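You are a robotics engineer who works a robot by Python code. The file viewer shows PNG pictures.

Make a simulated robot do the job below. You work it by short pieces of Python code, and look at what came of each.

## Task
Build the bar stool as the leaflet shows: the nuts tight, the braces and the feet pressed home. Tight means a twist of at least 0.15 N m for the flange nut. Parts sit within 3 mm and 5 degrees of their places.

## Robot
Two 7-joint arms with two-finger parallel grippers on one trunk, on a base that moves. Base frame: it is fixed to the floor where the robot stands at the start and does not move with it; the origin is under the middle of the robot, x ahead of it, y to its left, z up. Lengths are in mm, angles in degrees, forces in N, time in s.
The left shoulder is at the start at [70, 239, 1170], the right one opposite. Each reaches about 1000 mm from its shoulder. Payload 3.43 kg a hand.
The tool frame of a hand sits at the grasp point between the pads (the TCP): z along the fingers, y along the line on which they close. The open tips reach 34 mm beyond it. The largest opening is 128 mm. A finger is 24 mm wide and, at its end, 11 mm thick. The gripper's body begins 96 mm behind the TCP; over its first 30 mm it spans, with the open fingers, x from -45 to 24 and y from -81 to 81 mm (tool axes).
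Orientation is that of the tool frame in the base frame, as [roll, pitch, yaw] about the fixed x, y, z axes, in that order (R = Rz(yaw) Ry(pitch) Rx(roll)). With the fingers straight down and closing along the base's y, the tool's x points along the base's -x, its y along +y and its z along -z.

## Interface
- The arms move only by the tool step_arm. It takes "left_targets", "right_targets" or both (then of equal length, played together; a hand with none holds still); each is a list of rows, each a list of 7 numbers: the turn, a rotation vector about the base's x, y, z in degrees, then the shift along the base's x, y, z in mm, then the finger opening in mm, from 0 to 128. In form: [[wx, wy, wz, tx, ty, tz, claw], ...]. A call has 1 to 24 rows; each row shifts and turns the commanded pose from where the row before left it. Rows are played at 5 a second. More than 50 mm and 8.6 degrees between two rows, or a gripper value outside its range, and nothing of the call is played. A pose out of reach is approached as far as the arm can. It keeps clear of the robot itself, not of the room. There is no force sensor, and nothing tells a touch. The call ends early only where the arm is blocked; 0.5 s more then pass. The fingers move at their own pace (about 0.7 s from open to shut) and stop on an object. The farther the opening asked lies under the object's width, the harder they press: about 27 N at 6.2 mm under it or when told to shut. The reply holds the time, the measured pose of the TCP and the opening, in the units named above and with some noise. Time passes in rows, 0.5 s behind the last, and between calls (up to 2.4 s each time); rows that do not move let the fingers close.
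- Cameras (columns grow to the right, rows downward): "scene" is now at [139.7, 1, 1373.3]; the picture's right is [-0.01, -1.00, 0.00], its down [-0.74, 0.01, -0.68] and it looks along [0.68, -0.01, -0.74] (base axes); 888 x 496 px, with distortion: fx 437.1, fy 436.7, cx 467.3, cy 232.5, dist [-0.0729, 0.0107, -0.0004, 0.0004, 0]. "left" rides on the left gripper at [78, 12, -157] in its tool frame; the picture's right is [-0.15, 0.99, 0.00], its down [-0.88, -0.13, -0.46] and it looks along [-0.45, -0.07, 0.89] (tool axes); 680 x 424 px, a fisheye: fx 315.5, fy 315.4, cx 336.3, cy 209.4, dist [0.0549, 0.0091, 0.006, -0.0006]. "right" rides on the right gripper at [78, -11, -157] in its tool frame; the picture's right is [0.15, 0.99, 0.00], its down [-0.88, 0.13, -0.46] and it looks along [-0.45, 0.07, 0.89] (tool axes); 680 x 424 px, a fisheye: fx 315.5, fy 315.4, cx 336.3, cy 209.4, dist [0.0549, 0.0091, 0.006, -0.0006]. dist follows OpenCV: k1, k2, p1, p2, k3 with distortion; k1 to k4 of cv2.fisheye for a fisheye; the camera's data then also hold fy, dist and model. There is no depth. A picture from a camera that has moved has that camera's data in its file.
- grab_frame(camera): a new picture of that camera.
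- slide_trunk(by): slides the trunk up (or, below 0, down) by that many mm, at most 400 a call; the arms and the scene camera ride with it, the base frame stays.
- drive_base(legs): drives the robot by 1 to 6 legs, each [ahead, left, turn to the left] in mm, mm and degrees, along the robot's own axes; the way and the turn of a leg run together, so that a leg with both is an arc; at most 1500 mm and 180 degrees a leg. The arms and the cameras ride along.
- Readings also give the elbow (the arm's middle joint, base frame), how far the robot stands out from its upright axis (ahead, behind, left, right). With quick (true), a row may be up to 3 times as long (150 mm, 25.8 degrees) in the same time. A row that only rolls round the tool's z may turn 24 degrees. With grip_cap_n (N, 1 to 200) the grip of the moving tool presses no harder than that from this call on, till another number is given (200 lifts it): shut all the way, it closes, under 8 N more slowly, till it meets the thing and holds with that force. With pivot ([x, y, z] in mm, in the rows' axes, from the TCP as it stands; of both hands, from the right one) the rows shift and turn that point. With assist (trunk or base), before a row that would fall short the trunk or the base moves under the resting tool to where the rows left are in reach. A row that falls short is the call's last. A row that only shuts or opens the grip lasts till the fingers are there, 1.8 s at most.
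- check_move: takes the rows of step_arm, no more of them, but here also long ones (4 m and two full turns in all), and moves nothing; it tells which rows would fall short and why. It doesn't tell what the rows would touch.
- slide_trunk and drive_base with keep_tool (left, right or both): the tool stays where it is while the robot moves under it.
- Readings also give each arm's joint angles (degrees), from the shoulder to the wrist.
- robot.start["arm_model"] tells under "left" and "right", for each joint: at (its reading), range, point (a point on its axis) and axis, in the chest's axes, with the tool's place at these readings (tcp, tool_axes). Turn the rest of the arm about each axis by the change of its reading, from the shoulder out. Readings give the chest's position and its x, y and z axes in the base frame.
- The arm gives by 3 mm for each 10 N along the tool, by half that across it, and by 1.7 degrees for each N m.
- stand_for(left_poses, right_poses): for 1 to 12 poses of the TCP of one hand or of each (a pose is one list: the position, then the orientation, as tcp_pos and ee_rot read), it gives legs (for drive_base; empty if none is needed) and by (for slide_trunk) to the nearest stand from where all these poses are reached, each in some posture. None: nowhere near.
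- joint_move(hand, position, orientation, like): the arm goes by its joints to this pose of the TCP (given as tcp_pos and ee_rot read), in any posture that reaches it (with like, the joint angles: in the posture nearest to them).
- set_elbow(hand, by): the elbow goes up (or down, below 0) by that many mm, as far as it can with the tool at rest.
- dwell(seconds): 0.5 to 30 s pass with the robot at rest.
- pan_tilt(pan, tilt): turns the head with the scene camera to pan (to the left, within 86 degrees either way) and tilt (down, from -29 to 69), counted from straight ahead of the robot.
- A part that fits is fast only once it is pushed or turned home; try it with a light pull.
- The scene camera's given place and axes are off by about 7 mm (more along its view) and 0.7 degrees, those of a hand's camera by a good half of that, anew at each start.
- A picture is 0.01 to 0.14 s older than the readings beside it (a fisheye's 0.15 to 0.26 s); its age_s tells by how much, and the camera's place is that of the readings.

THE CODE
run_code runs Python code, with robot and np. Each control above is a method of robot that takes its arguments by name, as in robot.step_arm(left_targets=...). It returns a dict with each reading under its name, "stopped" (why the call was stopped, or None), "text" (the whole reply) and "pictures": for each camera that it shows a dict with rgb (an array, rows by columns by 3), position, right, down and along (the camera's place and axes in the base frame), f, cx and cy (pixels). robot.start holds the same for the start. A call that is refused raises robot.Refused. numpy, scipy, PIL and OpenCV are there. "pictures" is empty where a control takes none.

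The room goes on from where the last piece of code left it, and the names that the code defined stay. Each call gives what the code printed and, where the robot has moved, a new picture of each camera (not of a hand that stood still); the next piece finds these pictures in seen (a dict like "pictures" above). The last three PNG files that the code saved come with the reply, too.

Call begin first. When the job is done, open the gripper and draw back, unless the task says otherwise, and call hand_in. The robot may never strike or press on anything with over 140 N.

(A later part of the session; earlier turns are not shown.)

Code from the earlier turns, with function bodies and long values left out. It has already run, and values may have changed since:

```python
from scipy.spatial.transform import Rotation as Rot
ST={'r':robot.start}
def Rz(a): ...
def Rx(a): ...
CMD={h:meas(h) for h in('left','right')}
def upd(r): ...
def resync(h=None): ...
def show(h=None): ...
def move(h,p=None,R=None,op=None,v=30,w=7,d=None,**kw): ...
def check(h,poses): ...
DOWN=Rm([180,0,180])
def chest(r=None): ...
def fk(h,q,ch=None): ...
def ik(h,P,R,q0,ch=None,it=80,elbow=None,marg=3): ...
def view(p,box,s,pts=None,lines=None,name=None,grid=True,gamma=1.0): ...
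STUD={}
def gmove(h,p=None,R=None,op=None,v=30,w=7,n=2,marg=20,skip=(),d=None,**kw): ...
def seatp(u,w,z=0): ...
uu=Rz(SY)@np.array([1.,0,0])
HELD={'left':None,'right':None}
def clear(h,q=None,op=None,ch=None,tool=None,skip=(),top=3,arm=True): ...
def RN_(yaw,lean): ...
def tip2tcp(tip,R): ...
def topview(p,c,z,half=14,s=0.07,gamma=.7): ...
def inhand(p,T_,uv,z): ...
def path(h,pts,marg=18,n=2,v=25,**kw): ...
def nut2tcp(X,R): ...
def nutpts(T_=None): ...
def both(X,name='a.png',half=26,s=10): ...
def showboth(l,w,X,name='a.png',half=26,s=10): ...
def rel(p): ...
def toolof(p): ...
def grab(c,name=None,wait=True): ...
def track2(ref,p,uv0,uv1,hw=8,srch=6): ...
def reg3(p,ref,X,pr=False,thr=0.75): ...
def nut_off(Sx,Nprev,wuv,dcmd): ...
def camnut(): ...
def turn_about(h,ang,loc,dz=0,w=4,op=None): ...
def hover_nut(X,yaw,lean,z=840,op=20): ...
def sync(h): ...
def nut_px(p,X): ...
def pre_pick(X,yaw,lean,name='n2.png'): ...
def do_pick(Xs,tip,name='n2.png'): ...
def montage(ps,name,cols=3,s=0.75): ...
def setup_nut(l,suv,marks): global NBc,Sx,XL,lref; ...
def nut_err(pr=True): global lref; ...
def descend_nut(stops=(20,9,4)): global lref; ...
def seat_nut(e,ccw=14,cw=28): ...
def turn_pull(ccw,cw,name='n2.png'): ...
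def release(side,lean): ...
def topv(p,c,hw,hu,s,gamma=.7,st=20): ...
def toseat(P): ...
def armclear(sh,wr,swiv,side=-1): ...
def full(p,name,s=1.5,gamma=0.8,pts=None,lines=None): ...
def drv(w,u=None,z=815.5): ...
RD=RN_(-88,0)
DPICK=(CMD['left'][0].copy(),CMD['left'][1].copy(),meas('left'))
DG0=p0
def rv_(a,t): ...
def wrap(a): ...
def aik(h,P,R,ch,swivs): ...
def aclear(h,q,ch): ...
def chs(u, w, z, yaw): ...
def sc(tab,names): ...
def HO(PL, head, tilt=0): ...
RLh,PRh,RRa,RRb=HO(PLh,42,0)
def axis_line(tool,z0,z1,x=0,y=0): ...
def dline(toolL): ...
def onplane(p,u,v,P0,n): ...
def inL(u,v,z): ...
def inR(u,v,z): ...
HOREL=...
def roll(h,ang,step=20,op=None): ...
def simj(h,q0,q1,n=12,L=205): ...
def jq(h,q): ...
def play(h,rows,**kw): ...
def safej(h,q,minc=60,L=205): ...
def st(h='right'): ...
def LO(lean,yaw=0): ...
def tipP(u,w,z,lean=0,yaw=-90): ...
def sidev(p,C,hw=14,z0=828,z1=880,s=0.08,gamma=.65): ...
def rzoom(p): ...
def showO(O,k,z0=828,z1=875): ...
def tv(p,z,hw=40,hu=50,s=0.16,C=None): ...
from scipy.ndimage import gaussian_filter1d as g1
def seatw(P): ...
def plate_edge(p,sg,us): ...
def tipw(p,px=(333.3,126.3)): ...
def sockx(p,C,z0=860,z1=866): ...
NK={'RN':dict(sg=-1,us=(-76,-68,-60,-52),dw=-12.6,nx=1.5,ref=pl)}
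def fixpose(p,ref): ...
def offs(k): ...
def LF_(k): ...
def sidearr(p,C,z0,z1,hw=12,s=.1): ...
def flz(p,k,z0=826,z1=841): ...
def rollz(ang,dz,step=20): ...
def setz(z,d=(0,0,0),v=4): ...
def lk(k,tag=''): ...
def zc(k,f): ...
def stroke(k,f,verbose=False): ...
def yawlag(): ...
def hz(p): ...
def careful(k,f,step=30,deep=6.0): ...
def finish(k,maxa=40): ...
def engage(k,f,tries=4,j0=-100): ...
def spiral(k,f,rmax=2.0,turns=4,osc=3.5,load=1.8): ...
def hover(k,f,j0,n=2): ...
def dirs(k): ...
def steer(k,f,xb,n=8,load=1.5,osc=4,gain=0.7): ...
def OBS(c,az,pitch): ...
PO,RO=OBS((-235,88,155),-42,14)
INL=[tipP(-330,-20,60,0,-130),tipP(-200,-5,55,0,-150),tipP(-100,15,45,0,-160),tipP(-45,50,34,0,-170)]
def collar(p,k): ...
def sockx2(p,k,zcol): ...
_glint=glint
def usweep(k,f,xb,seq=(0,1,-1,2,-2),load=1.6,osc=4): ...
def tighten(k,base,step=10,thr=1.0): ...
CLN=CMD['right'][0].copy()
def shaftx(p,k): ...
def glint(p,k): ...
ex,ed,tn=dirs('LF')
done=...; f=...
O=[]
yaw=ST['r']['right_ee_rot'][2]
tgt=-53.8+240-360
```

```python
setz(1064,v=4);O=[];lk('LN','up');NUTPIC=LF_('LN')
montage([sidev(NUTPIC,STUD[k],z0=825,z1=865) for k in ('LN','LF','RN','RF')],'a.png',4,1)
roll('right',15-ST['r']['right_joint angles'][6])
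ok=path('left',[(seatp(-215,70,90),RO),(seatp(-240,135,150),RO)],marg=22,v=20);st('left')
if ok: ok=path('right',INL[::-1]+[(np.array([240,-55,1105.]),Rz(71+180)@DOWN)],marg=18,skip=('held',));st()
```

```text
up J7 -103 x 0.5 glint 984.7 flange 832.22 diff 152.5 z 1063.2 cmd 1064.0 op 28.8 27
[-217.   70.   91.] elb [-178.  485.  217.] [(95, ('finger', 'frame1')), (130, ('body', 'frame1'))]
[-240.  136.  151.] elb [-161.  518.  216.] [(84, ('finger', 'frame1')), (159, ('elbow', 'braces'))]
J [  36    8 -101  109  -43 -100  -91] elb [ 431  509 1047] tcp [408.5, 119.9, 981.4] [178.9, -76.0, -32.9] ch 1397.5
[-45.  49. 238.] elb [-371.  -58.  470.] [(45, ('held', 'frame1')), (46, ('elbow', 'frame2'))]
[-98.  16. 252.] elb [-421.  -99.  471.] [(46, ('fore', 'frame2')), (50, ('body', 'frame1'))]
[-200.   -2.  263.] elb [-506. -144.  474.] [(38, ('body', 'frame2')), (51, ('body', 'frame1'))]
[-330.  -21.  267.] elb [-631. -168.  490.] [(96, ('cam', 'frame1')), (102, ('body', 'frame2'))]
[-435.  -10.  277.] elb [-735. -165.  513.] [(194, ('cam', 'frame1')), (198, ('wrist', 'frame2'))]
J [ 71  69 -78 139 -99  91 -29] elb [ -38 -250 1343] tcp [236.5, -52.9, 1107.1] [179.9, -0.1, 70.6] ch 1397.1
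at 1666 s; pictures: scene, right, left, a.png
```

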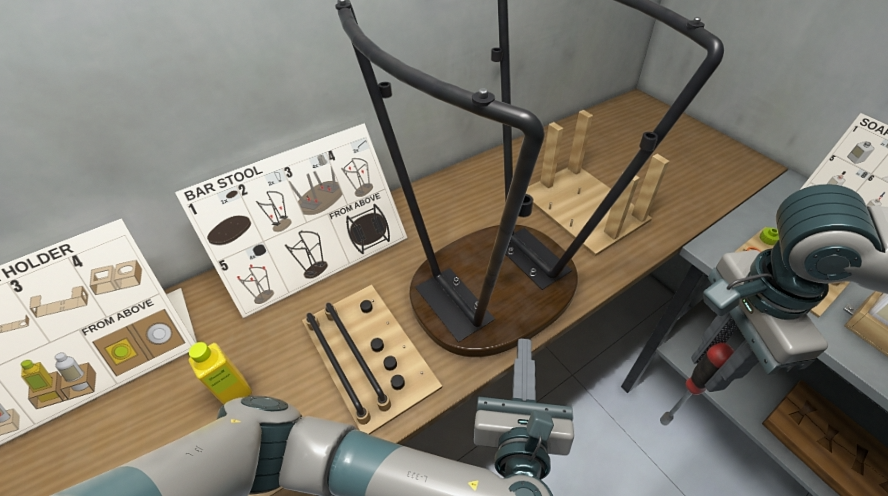

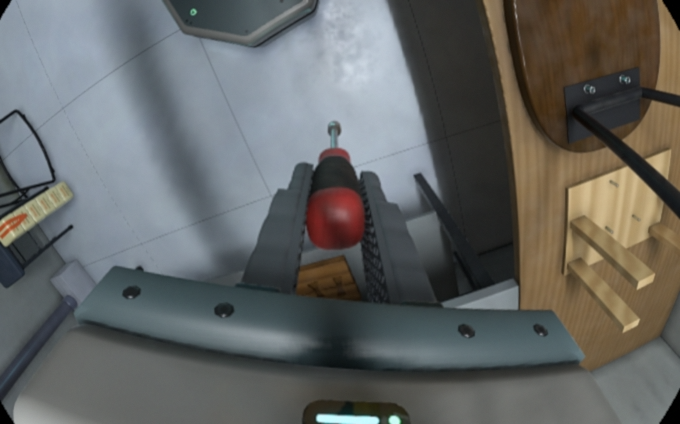

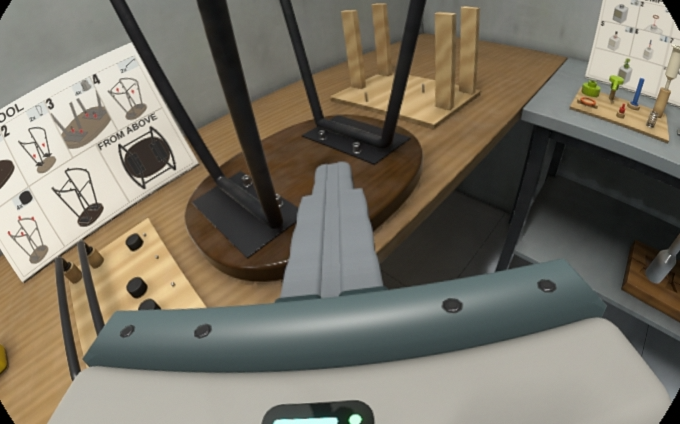

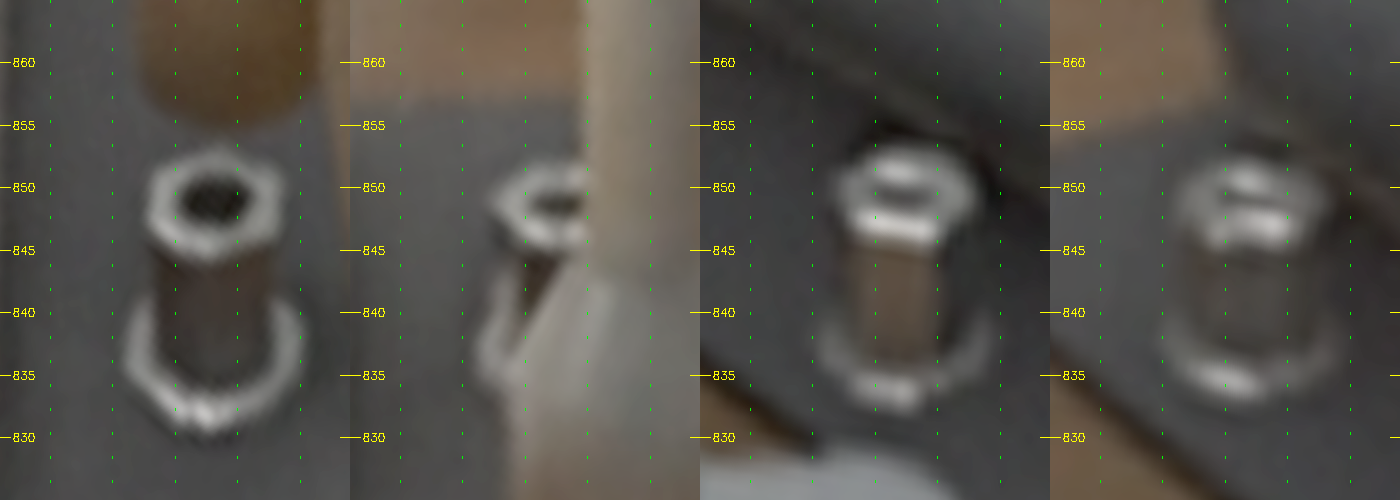

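```python
d=Rz(27)@np.array([-190,0,0.])
r=upd(robot.drive_base(legs=[[float(d[0]),float(d[1]),0]]));resync()
ok=True
for q in ([46,24,-98,120,-33,-86,-83],[52,48,-84,134,20,-85,-5],[58,72,-70,138,76,-90,75]):
    if not safej('left',q,minc=90,L=34): print('off');ok=False;break
if ok:
    b=ST['r']['robot x, y, heading']
    r=upd(robot.drive_base(legs=[[0,0,-b[2]],[0,-b[1],0]]));resync()
    r=upd(robot.slide_trunk(by=55));resync();show('left');show('right')
```

```text
left [319.9, 168.9, 1025.7] [155.1, -73.9, -14.3] op 0.1 J [44.2, 23.8, -96.3, 120.4, -34.0, -85.6, -85.2] elb [319.7, 605.0, 1103.5]
t 1669.9 chest [-160.7, 419.5, 1397.8] base [-164.2, 427.0, -27.0] stopped None
left [386.4, 361.1, 1008.8] [143.0, 1.9, 61.7] op 0.1 J [49.7, 47.8, -81.2, 135.0, 19.4, -86.5, -6.5] elb [353.7, 759.5, 1199.8]
t 1672.4 chest [-160.4, 418.9, 1395.8] base [-164.3, 427.0, -26.9] stopped None
left [336.7, 555.0, 1077.0] [179.8, -0.2, 163.7] op 0.1 J [56.1, 71.6, -67.0, 138.9, 76.2, -91.7, 75.5] elb [314.6, 896.2, 1313.1]
t 1675.5 chest [-160.1, 420.2, 1393.3] base [-164.2, 427.0, -26.9] stopped None
left [224.9, 345.0, 1129.9] [179.8, -0.3, -169.8] op 0.1 J [55.7, 71.4, -66.5, 138.8, 76.2, -91.9, 75.4] elb [53.7, 634.1, 1367.0]
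t 1680.9 chest [-160.2, 1.1, 1448.6] base [-162.4, -2.8, -0.0] stopped None
right [235.6, -325.9, 1161.2] [179.9, 0.0, 97.5] op 28.8 J [70.9, 69.1, -77.8, 138.8, -98.9, 91.2, -28.7] elb [79.7, -626.3, 1392.9]
t 1680.9 chest [-160.2, 1.1, 1448.6] base [-162.4, -2.8, -0.0] stopped None
at 1681 s; pictures: scene, right, left
```

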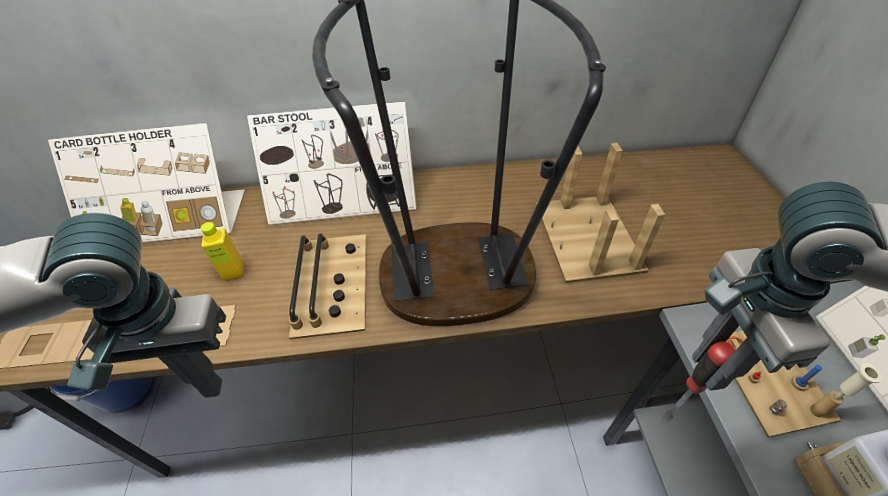

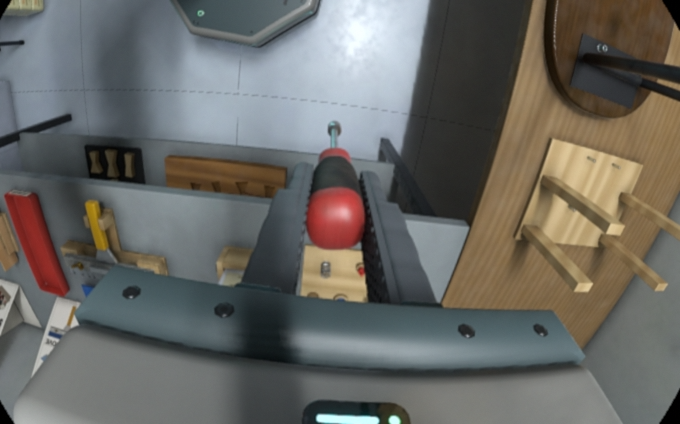

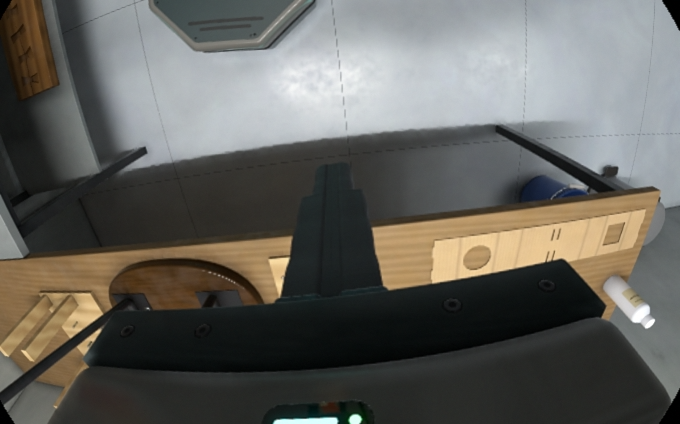

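```python
move('left',[210,520,1150],Rz(0)@DOWN,op=48,v=35)
ok=path('right',[(np.array([205,-140,1080.]),Rz(180+44)@DOWN)],marg=25,n=4);st()
for q in [[40,33,-78,136,-113,55,60],[5,31,-55,134,-113,30,60],[-15,30,-42,130,-70,25,45],[-22,29,-37,130,-20,20,50],[-24,27,-35,129,15,8,75]]:
    if not safej('right',q): print('off');break
```

```text
[-478.  -91.  248.] elb [-514. -425.  434.] [(210, ('wrist', 'frame2')), (220, ('cam', 'frame2'))]
J [  59   38  -82  139 -115  100   53] elb [ 218 -476 1265] tcp [206.0, -139.6, 1078.3] [-180.0, 0.0, 43.8] ch 1446.3
right [94.1, 62.0, 1094.4] [-126.4, -5.7, 25.6] op 28.8 J [37.4, 32.9, -75.5, 136.4, -113.3, 57.0, 58.9] elb [140.5, -445.4, 1151.9]
t 1688.8 chest [-159.6, 2.2, 1448.9] base [-162.4, -2.8, -0.0] stopped None
refused it found no way there; nothing moved
off
at 1689 s; pictures: scene, right, left
```

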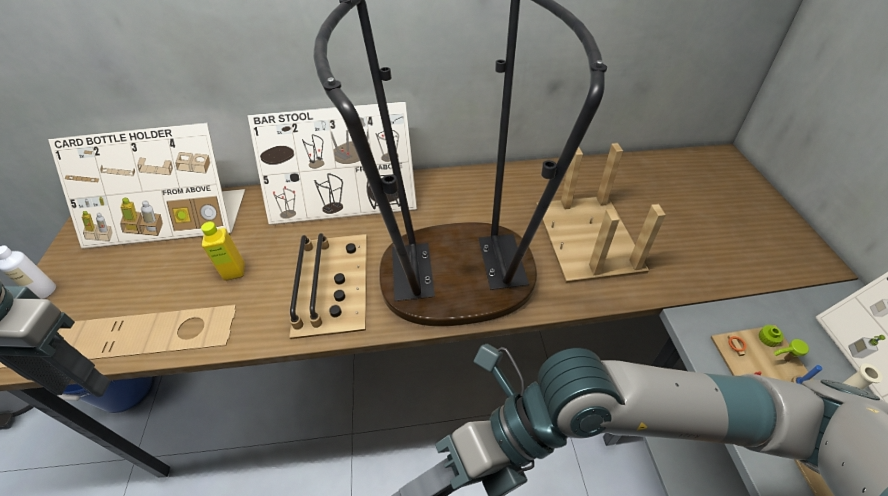

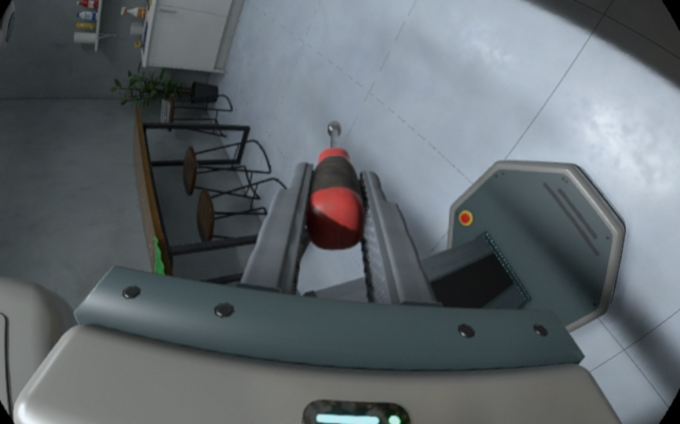

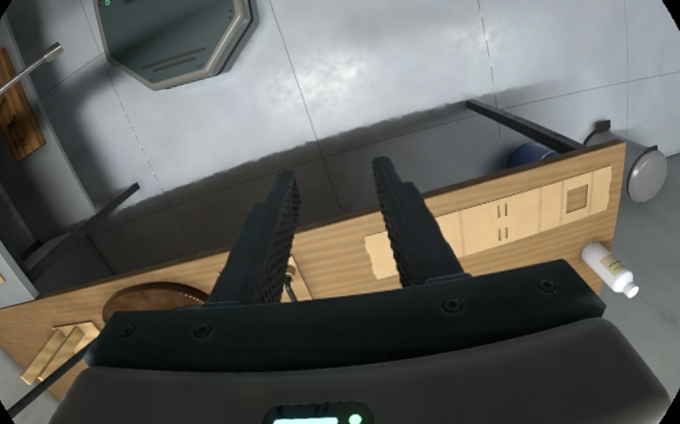

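```python
resync('right')
RH=RRb@Rx(2.0);PHr=np.array([200,-30,1078.])
P0,R0=CMD['right'];rv=Rot.from_matrix(RH@R0.T).as_rotvec();print(np.degrees(rv).round())
q=np.array(ST['r']['right_joint angles'])
for s in np.linspace(0,1,7):
    R=Rot.from_rotvec(rv*s).as_matrix()@R0;P=P0+(PHr-P0)*s;q,e=ik('right',P,R,q);print(round(s,2),(P+R[:,2]*205).round(),q.round(),round(e,3),fk('right',q)[2][3].round())
r=check('right',[(PHr,RH)])
```

```text
[ -31. -145.   37.]
0.0 [ 34. 216. 973.] [  38.   32.  -76.  136. -113.   57.   59.] 0.0 [ 142. -443. 1154.]
0.17 [ 94. 184. 940.] [  45.   31.  -83.  141. -129.   65.   56.] 0.036 [ 178. -436. 1181.]
0.33 [164. 155. 929.] [  63.   29. -104.  141. -147.   60.   58.] 0.178 [ 248. -421. 1263.]
0.5 [234. 132. 941.] [  -1.   18.  -45.  141. -161.   80.  -20.] 0.278 [ -77. -347. 1034.]
0.67 [293. 117. 974.] [ -33.   -3.  -21.  141. -161.   55.  -85.] 0.188 [-302. -201. 1075.]
0.83 [ 334.  109. 1020.] [ -32.    7.  -24.  141. -160.   39.  -97.] 0.007 [-298. -281. 1073.]
1.0 [ 352.  107. 1071.] [ -25.   24.  -31.  131. -154.   10. -110.] 0.0 [-241. -397. 1077.]
right hand would fall short: row 1 (row 1: joint 4 at its end (1 is at the shoulder); short by 112.0 mm and 122.0 degrees; another posture of the arm reaches the last pose; with assist the robot looks for a place from which the rows are in reach)
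at 1689 s; pictures: scene
```

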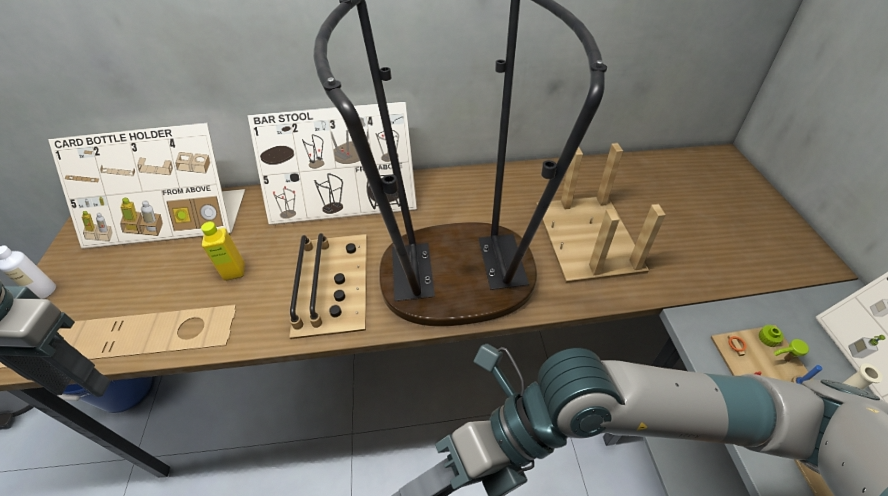

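```python
def jgo(h,q,minc=60,L=205,depth=0):
    q=np.array(q,float)
    if safej(h,q,minc,L): return True
    if depth>=2 or ST['r']['stopped']: return False
    q0=np.array(ST['r'][h+'_joint angles']);return jgo(h,(q0+q)/2,minc,L,depth+1) and jgo(h,q,minc,L,depth+1)
for q in [[20,31,-64,133,-108,38,60],[3,31,-55,131,-100,28,55],[-15,30,-42,130,-65,25,45],[-22,29,-37,130,-20,20,50],[-24,27,-35,129,15,12,75]]:
    if not jgo('right',q): print('off');break
```

```text
right [106.3, 106.7, 1139.3] [-100.7, 6.3, 7.9] op 28.8 J [33.8, 35.2, -81.0, 133.4, -115.3, 23.4, 71.0] elb [114.2, -458.9, 1146.6]
t 1690.5 chest [-160.7, 2.5, 1450.0] base [-162.4, -2.8, -0.0] stopped None
right [103.6, 107.9, 1142.9] [-100.7, 6.2, 8.0] op 28.8 J [30.1, 34.2, -76.5, 133.9, -114.1, 27.4, 69.0] elb [96.6, -452.5, 1132.2]
t 1692.1 chest [-160.7, 2.3, 1449.4] base [-162.4, -2.8, -0.0] stopped None
right [104.5, 106.9, 1142.1] [-100.7, 6.2, 8.0] op 28.8 J [33.3, 35.0, -80.4, 133.8, -115.6, 24.2, 71.3] elb [109.0, -460.8, 1142.6]
t 1692.9 chest [-160.4, 2.3, 1449.7] base [-162.4, -2.8, -0.0] stopped None
right [103.8, 108.0, 1142.8] [-100.7, 6.2, 7.9] op 28.8 J [33.0, 34.6, -79.8, 134.0, -116.4, 24.9, 72.1] elb [110.8, -455.8, 1141.3]
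t 1693.6 chest [-160.6, 2.4, 1449.7] base [-162.4, -2.8, -0.0] stopped None
right [104.2, 106.7, 1141.3] [-100.7, 6.2, 8.0] op 28.8 J [30.4, 34.4, -76.8, 133.7, -113.5, 27.0, 68.4] elb [99.5, -455.8, 1134.6]
t 1694.3 chest [-161.0, 2.3, 1449.8] base [-162.4, -2.8, -0.0] stopped None
right [108.3, 92.7, 1133.8] [-89.9, 21.3, -2.2] op 28.8 J [3.9, 31.9, -56.4, 131.9, -101.6, 26.7, 57.1] elb [-52.7, -442.7, 1073.1]
t 1696.3 chest [-161.4, 2.3, 1449.6] base [-162.4, -2.8, -0.0] stopped None
right [106.9, 43.6, 1145.7] [-67.7, 52.2, 3.0] op 28.8 J [-14.7, 31.1, -43.1, 130.5, -63.0, 23.6, 42.8] elb [-168.6, -441.9, 1077.1]
t 1698.0 chest [-161.9, 2.1, 1450.0] base [-162.4, -2.8, -0.0] stopped None
right [146.6, -11.4, 1171.5] [39.6, 60.3, 99.3] op 28.8 J [-22.1, 29.7, -37.3, 130.6, -18.8, 19.9, 49.0] elb [-217.4, -431.1, 1086.0]
t 1699.9 chest [-162.6, 3.1, 1449.0] base [-162.4, -2.8, -0.0] stopped None
right [188.8, -38.4, 1137.3] [74.2, 5.7, 129.7] op 28.8 J [-24.6, 27.0, -34.6, 129.4, 12.6, 12.2, 77.2] elb [-234.2, -415.9, 1085.8]
t 1701.4 chest [-162.4, 3.1, 1449.0] base [-162.4, -2.8, -0.0] stopped None
at 1701 s; pictures: scene, right
```

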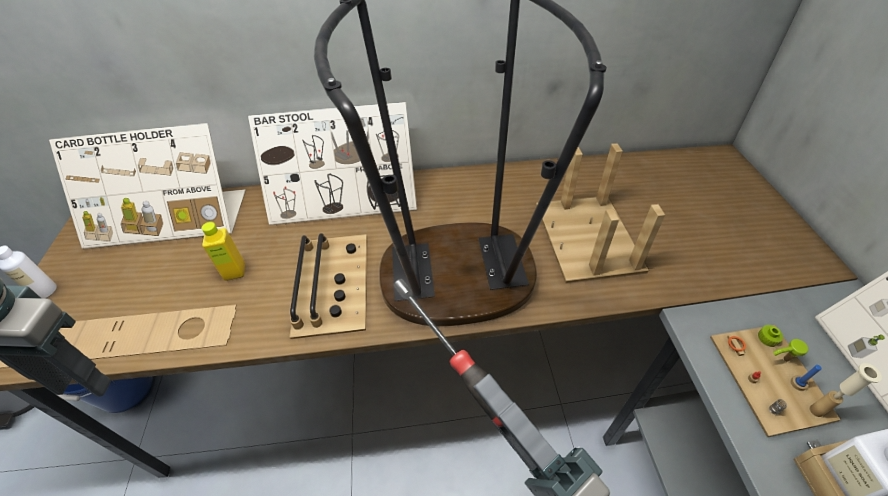

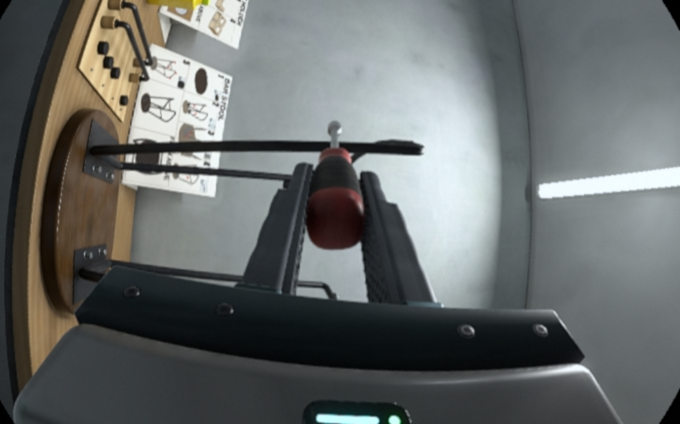

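```python
resync();sh=np.array([-25,0,0.])
ok=path('right',[(HOREL['R'][0]+sh,HOREL['R'][1])],marg=25,n=4,v=20);st()
ok=path('left',[(np.array([260,300,1180.]),Rz(10)@DOWN),(HOREL['L'][0]+sh+[0,0,80],HOREL['L'][1])],marg=25,n=4,v=30);st('left')
move('left',d=[0,0,-45],v=15);show('left');show('right')
pl=grab('left');pr=grab('right')
montage([view(pl,(250,0,430,300),3,gamma=.7),view(HOREL['pl'],(250,0,430,300),3,gamma=.7),view(pr,(280,90,460,270),3,gamma=.7)],'a.png',3,1)
```

```text
[-403.   68.  248.] elb [-892. -232.  209.] [(99, ('held', 'frame1')), (218, ('finger', 'frame1'))]
J [-16  16 -35 125  16 -16  79] elb [-183 -338 1040] tcp [256.8, 29.2, 1078.1] [92.1, -0.3, 132.0] ch 1448.9
[-362.  336.  350.] elb [-456.  656.  532.] [(169, ('body', 'frame1')), (171, ('wrist', 'frame1'))]
[-356.  101.  353.] elb [-313.  433.  530.] [(73, ('fore', 'frame1')), (83, ('wrist', 'frame1'))]
J [  76   27  -79  124   82 -101  137] elb [ 294  403 1360] tcp [298.4, 67.9, 1183.0] [179.9, -0.2, -138.4] ch 1448.8
left [299.3, 68.7, 1137.6] [179.8, -0.3, -138.4] op 48.5 J [72.8, 27.1, -82.2, 122.6, 77.0, -97.8, 135.5] elb [288.2, 403.6, 1334.0]
t 1710.7 chest [-159.6, 2.0, 1449.2] base [-162.4, -2.8, -0.0] stopped None
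right [257.3, 28.0, 1076.6] [92.1, -0.3, 132.0] op 28.8 J [-15.8, 15.9, -35.4, 125.4, 15.3, -15.6, 78.6] elb [-183.5, -338.8, 1040.5]
t 1710.7 chest [-159.6, 2.0, 1449.2] base [-162.4, -2.8, -0.0] stopped None
at 1712 s; pictures: scene, right, left, a.png
```

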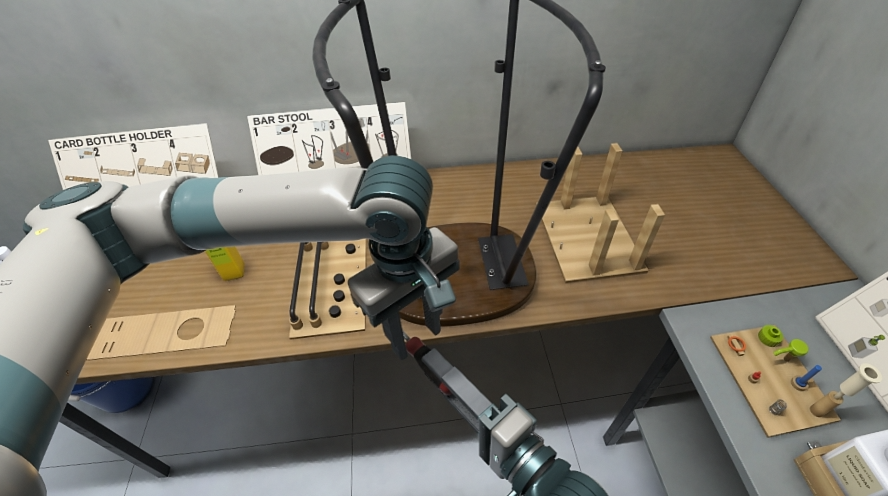

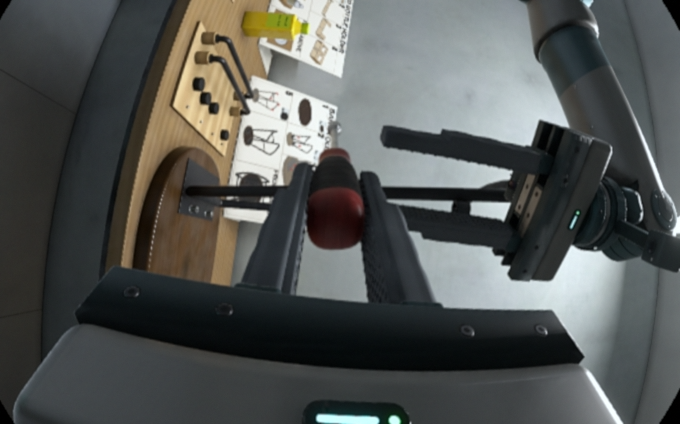

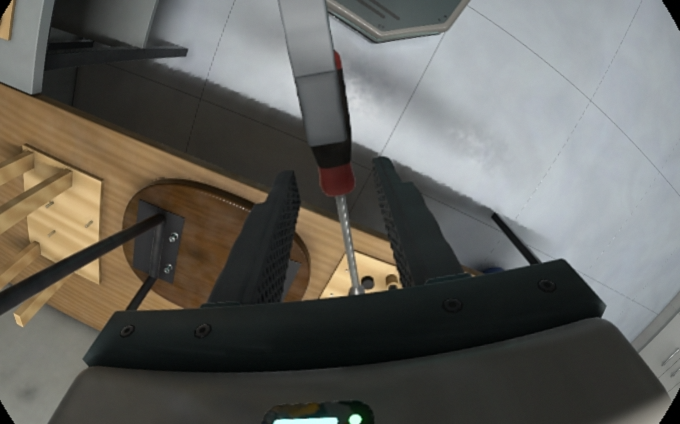

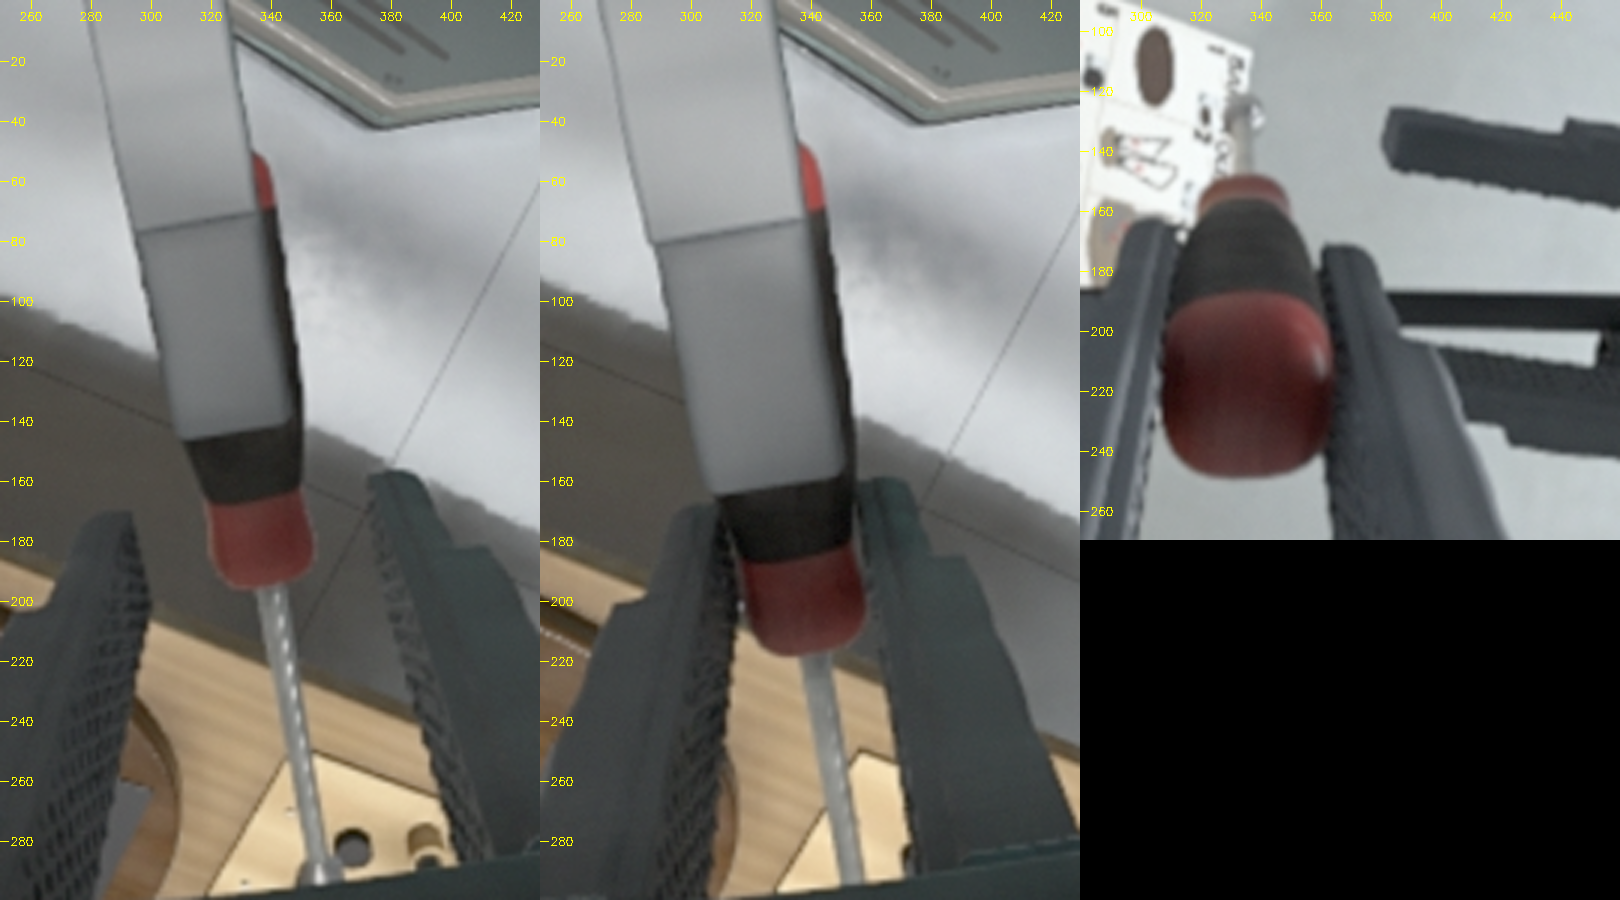

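```python
move('left',d=[0,0,-37],v=10);show('left')
pl=grab('left');pr=grab('right')
montage([view(pl,(270,100,400,260),4,gamma=.7),view(HOREL['pl'],(270,100,400,260),4,gamma=.7),view(pr,(290,100,400,200),4,gamma=.7),view(HOREL['pr'],(290,100,400,200),4,gamma=.7)],'a.png',4,1)
```

```text
left [297.7, 71.0, 1099.9] [179.9, -0.3, -138.4] op 48.5 J [69.3, 27.5, -84.5, 121.4, 72.2, -95.7, 134.1] elb [278.6, 406.8, 1312.4]
t 1712.9 chest [-159.7, 2.0, 1449.2] base [-162.4, -2.8, -0.0] stopped None
at 1714 s; pictures: scene, left
```

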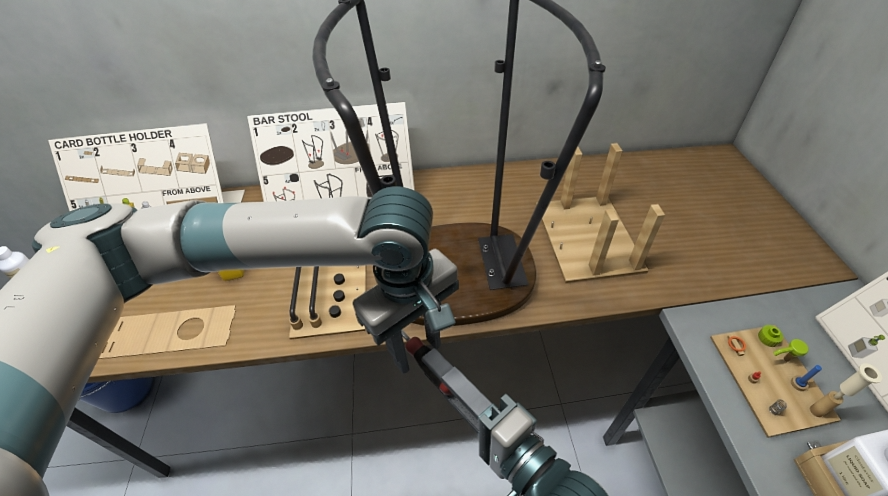

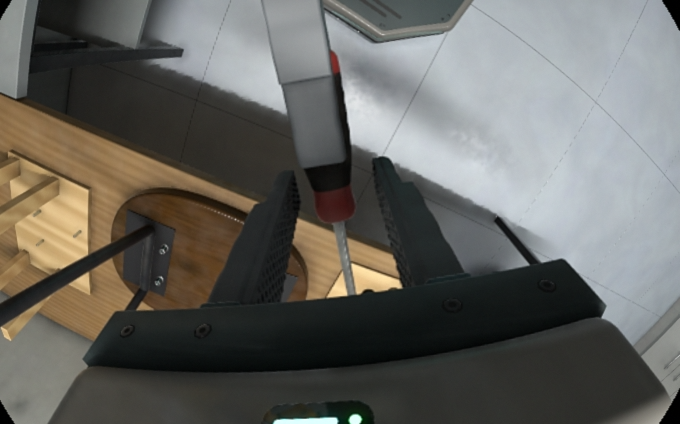

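```python
R=CMD['left'][1];move('left',d=R@np.array([-2.2,-1.8,0]),v=2)
play('left',[[0,0,0,0,0,0,34]]*2+[[0,0,0,0,0,0,0]]*4);show('left')
p1=grab('left')
if 24<ST['r']['left_opening']<30:
    play('right',[[0,0,0,0,0,0,50]]*3)
    move('right',d=-CMD['right'][1][:,2]*110,v=18);HELD['right']=None;HELD['left']=[((-10,0,23.5),(70,0,23.5),16),((-140,0,23.5),(-10,0,23.5),7)]
    p2=grab('left');show('left');show('right')
    montage([view(p,(260,20,410,300),3,gamma=.7) for p in (p1,p2,DG0)],'b.png',3,1)
```

```text
left [301.3, 69.7, 1100.6] [-179.9, -0.6, -138.3] op 27.4 J [69.4, 27.4, -84.3, 120.9, 72.4, -95.5, 133.6] elb [279.5, 409.6, 1314.9]
t 1716.3 chest [-159.7, 1.9, 1449.2] base [-162.4, -2.8, -0.0] stopped None
left [301.2, 69.4, 1100.3] [180.0, -0.5, -138.3] op 27.1 J [69.4, 27.4, -84.3, 120.8, 72.5, -95.6, 133.5] elb [280.3, 404.3, 1312.0]
t 1720.7 chest [-160.4, 1.3, 1449.7] base [-162.4, -2.8, -0.0] stopped None
right [175.4, -41.3, 1079.7] [92.3, -0.4, 131.5] op 50.1 J [-29.5, 26.5, -31.4, 133.2, 16.4, -6.8, 78.2] elb [-264.5, -415.2, 1095.3]
t 1720.7 chest [-160.4, 1.3, 1449.7] base [-162.4, -2.8, -0.0] stopped None
at 1721 s; pictures: scene, right, left, b.png
```

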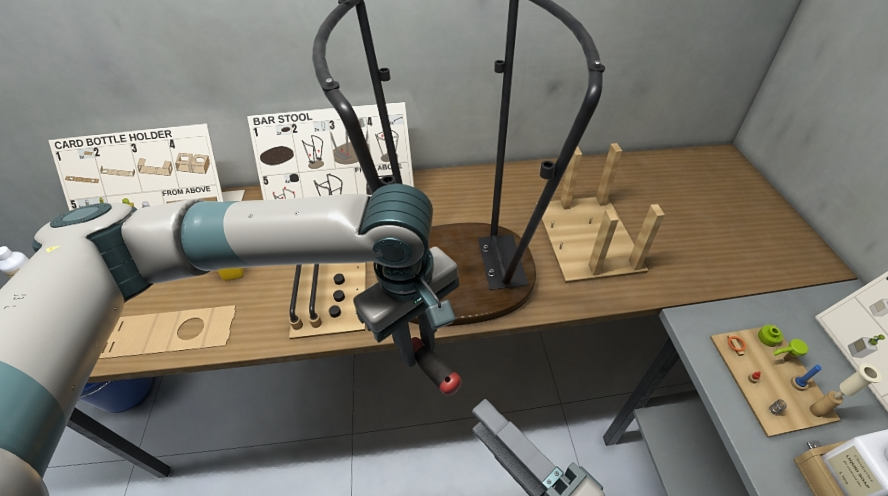

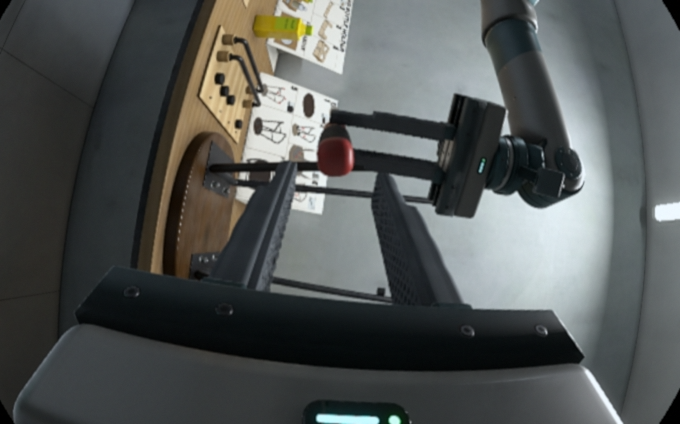

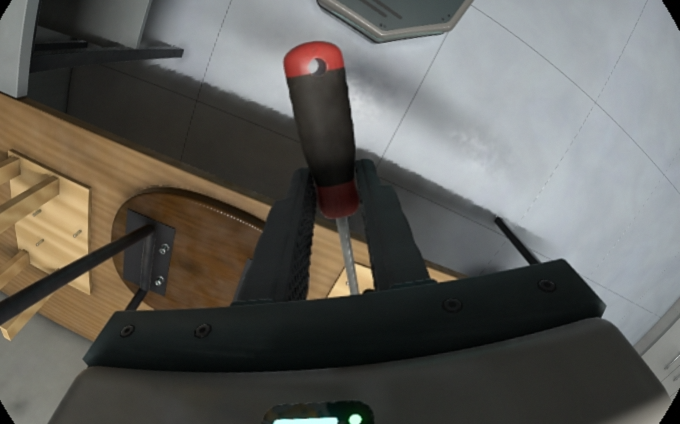

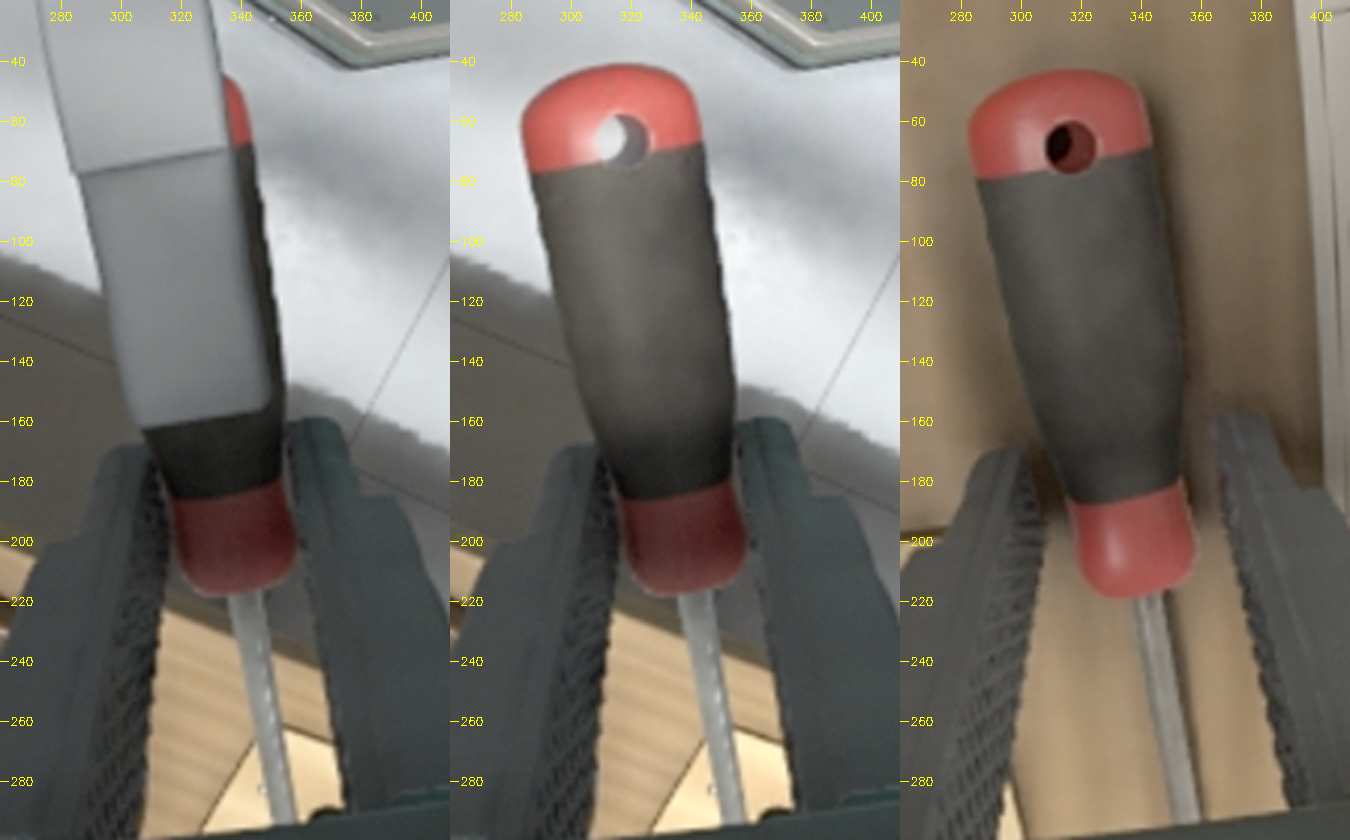

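```python
ok=path('left',[(np.array([250,300,1110.]),Rz(-50)@DOWN),(np.array([235,400,1130.]),RD)],marg=25,n=4,v=35);st('left')
chF=(np.array([156,0,1455.]),np.eye(3))
for c,az,pi in [((20,-350,500),65,-8),((-330,-330,520),50,-5),((-100,-380,500),80,-8)]:
    P,R=OBS(c,az,pi);print(c,toseat(P).round())
    for sw,q,m in aik('right',P,R,chF,(-45,-30,-15,0)): 
        if abs(q[6])<120: print('  ',sw,q.round(),round(m),clear('right',q,0,ch=chF,tool=(P,R),top=1),fk('right',q,chF)[2][3].round())
```

```text
[-372.  339.  278.] elb [-455.  662.  561.] [(165, ('held', 'frame1')), (183, ('wrist', 'frame1'))]
[-374.  441.  299.] elb [-552.  724.  593.] [(261, ('held', 'frame1')), (274, ('wrist', 'frame1'))]
J [ 77  80 -91 134  78 -81 -24] elb [  15  657 1424] tcp [231.8, 401.7, 1129.5] [-179.8, 0.2, 100.3] ch 1449.3
(20, -350, 500) [  79. -194.  445.]
   -45 [ 25.  37. -19. 100. 128. -50. 109.] 36 [(70, ('finger', 'frame2'))] [ 396. -489. 1150.]
   -45 [ 25.  37. -19. 100. -52.  50. -71.] 44 [(70, ('finger', 'frame2'))] [ 396. -489. 1150.]
   -30 [ 31.  46. -34. 100. 145. -42.  96.] 19 [(70, ('finger', 'frame2'))] [ 405. -536. 1201.]
   -30 [ 31.  46. -34. 100. -35.  42. -84.] 44 [(70, ('finger', 'frame2'))] [ 405. -536. 1201.]
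   -15 [  42.   53.  -54.  100.  -13.   37. -102.] 44 [(70, ('finger', 'frame2'))] [ 421. -569. 1261.]
(-330, -330, 520) [-234. -197.  456.]
(-100, -380, 500) [ -83. -214.  445.]
   -45 [  7.  39.  -2. 113. 134. -69. 112.] 30 [(89, ('finger', 'frame2'))] [ 297. -512. 1130.]
   -45 [  7.  39.  -2. 113. -46.  69. -68.] 31 [(89, ('finger', 'frame2'))] [ 297. -512. 1130.]
   -30 [  9.  50. -14. 113. 145. -60. 100.] 19 [(89, ('finger', 'frame2'))] [ 299. -566. 1185.]
   -30 [  9.  50. -14. 113. -35.  60. -80.] 31 [(89, ('finger', 'frame2'))] [ 299. -566. 1185.]
   -15 [ 17.  61. -30. 113. 159. -54.  86.] 5 [(89, ('finger', 'frame2'))] [ 314. -606. 1248.]
   -15 [ 17.  61. -30. 113. -21.  54. -94.] 31 [(89, ('finger', 'frame2'))] [ 314. -606. 1248.]
   0 [  34.   69.  -56.  113.   -5.   51. -111.] 31 [(89, ('finger', 'frame2'))] [ 339. -631. 1317.]
at 1728 s; pictures: scene, left
```

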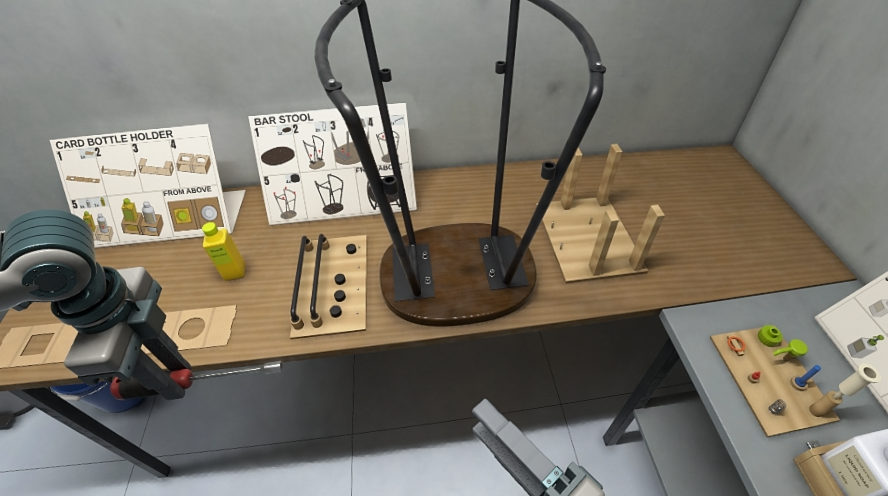

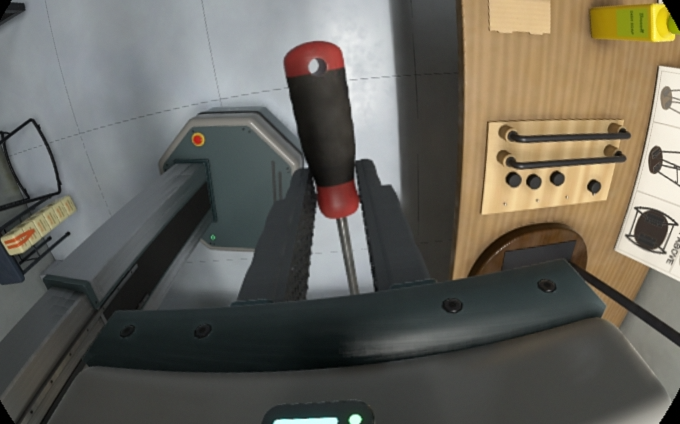

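```python
move('right',op=0)
P,R=OBS((-120,-480,500),75,-5);S=[q for sw,q,m in aik('right',P,R,chF,(-25,)) if q[5]>0];print(S[0].round());qO=S[0]
ok=jgo('right',[-12,42,-22,120,-15,25,5],L=34) and jgo('right',qO,L=34)
c,Rc=chest()
cl=[[clear(h,ST['r'][h+'_joint angles'],ch=(c+[dx,0,0],Rc),top=1)[0] for dx in (100,200,312)] for h in ('left','right')];print(cl)
if ok and min(x[0] for r_ in cl for x in r_)>70:
    r=upd(robot.drive_base(legs=[[305,0,0]]));r=upd(robot.slide_trunk(by=8));resync();show('left');show('right')
```

```text
[  2.  56.  -2. 105. -31.  69. -83.]
right [285.0, -155.6, 1156.5] [-67.6, 43.1, -20.3] op 0.0 J [-12.3, 42.1, -21.6, 120.2, -15.0, 25.6, 4.9] elb [-137.5, -517.9, 1128.3]
t 1731.5 chest [-161.6, 2.9, 1449.1] base [-162.4, -2.8, -0.0] stopped None
right [303.3, -308.1, 1259.3] [0.8, -85.0, -97.8] op 0.0 J [6.8, 70.0, -21.1, 105.6, -13.4, 62.4, -101.2] elb [-48.0, -639.2, 1295.3]
t 1735.6 chest [-161.5, 1.0, 1448.5] base [-162.4, -2.8, -0.0] stopped None
right [301.9, -305.9, 1262.3] [4.9, -84.4, -100.7] op 0.0 J [7.3, 69.5, -21.3, 105.7, -13.6, 63.2, -101.0] elb [-45.0, -635.2, 1296.9]
t 1736.2 chest [-161.4, 1.0, 1448.5] base [-162.4, -2.8, -0.0] stopped None
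right [303.8, -311.4, 1259.4] [-0.6, -84.9, -96.3] op 0.0 J [6.6, 70.0, -21.0, 105.3, -13.4, 62.7, -101.2] elb [-47.3, -640.5, 1297.5]
t 1737.0 chest [-161.6, 0.9, 1448.5] base [-162.4, -2.8, -0.0] stopped None
right [300.2, -306.6, 1263.0] [3.5, -84.4, -99.3] op 0.0 J [7.1, 69.6, -21.1, 105.7, -13.5, 63.3, -100.9] elb [-50.6, -638.2, 1293.9]
t 1737.7 chest [-161.5, 1.0, 1448.5] base [-162.4, -2.8, -0.0] stopped None
right [303.2, -309.8, 1259.5] [-2.0, -84.9, -95.0] op 0.0 J [6.6, 69.9, -21.0, 105.4, -13.5, 62.7, -100.9] elb [-50.9, -637.0, 1294.2]
t 1738.4 chest [-161.5, 0.9, 1448.5] base [-162.4, -2.8, -0.0] stopped None
[[(183, ('held', 'frame1')), (127, ('held', 'frame1')), (130, ('held', 'frame1'))], [(147, ('finger', 'frame2')), (119, ('finger', 'frame2')), (141, ('finger', 'frame2'))]]
at 1738 s; pictures: scene, right
```

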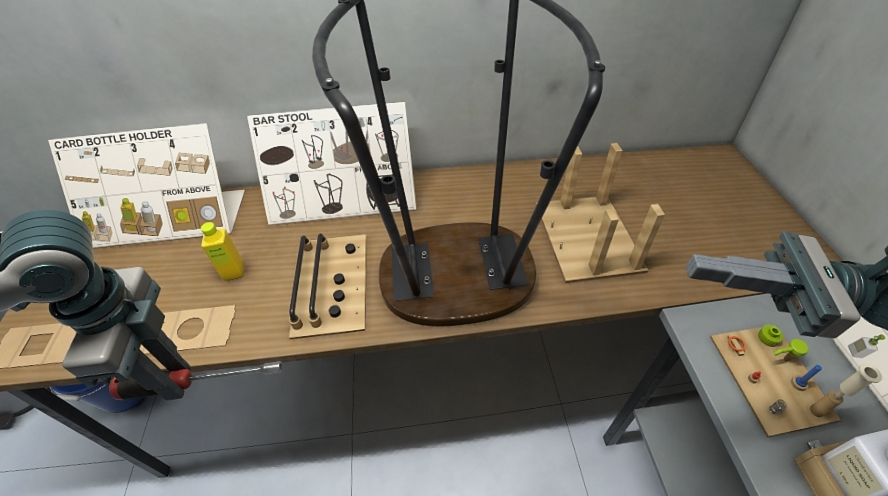

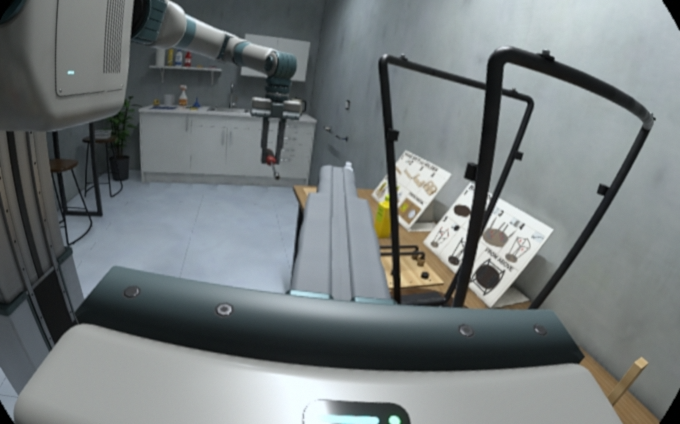

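```python
r=upd(robot.drive_base(legs=[[305,0,0]]));r=upd(robot.slide_trunk(by=8));resync();show('left');show('right')
PD,RDp=DPICK[2]
ok=path('left',[(np.array([620,430,1100.]),RDp),(np.array([735,440,1050.]),RDp),(PD-uu*20+[0,0,95],RDp),(PD+[0,0,25],RDp)],marg=10,skip=(('finger','leaflet'),('held','leaflet')));show('left')
pl=grab('left')
full(pl,'a.png',lines=[np.array([drv(-118),drv(112)])])
```

```text
left [544.1, 401.5, 1136.4] [-179.9, 0.1, 100.5] op 27.1 J [77.1, 79.7, -91.5, 134.0, 78.4, -81.4, -24.3] elb [326.2, 656.1, 1429.2]
t 1742.1 chest [153.6, 0.7, 1456.1] base [148.6, -0.5, 0.0] stopped None
right [618.7, -307.7, 1267.0] [-1.9, -84.8, -94.7] op 0.0 J [6.7, 69.9, -20.9, 105.4, -13.6, 62.7, -100.8] elb [267.5, -637.1, 1302.1]
t 1742.1 chest [153.6, 0.7, 1456.1] base [148.6, -0.5, 0.0] stopped None
[ 16. 410. 269.] elb [-207.  656.  586.] [(104, ('held', 'bottle')), (142, ('finger', 'bottle'))]
[128. 405. 221.] elb [-132.  601.  556.] [(61, ('held', 'bottle')), (121, ('finger', 'bottle'))]
[186. 407. 106.] elb [-93. 540. 493.] [(48, ('finger', 'braces')), (51, ('held', 'braces'))]
[204. 406.  36.] elb [-76. 486. 447.] [(11, ('finger', 'leaflet')), (22, ('held', 'leaflet'))]
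left [809.0, 451.2, 865.9] [-179.9, 0.0, 100.5] op 27.1 J [59.8, 40.1, -91.7, 52.4, 83.9, -59.0, -65.2] elb [519.9, 489.2, 1277.3]
t 1751.9 chest [154.1, 0.8, 1455.0] base [148.6, -0.5, 0.0] stopped None
at 1752 s; pictures: scene, right, left, a.png
```

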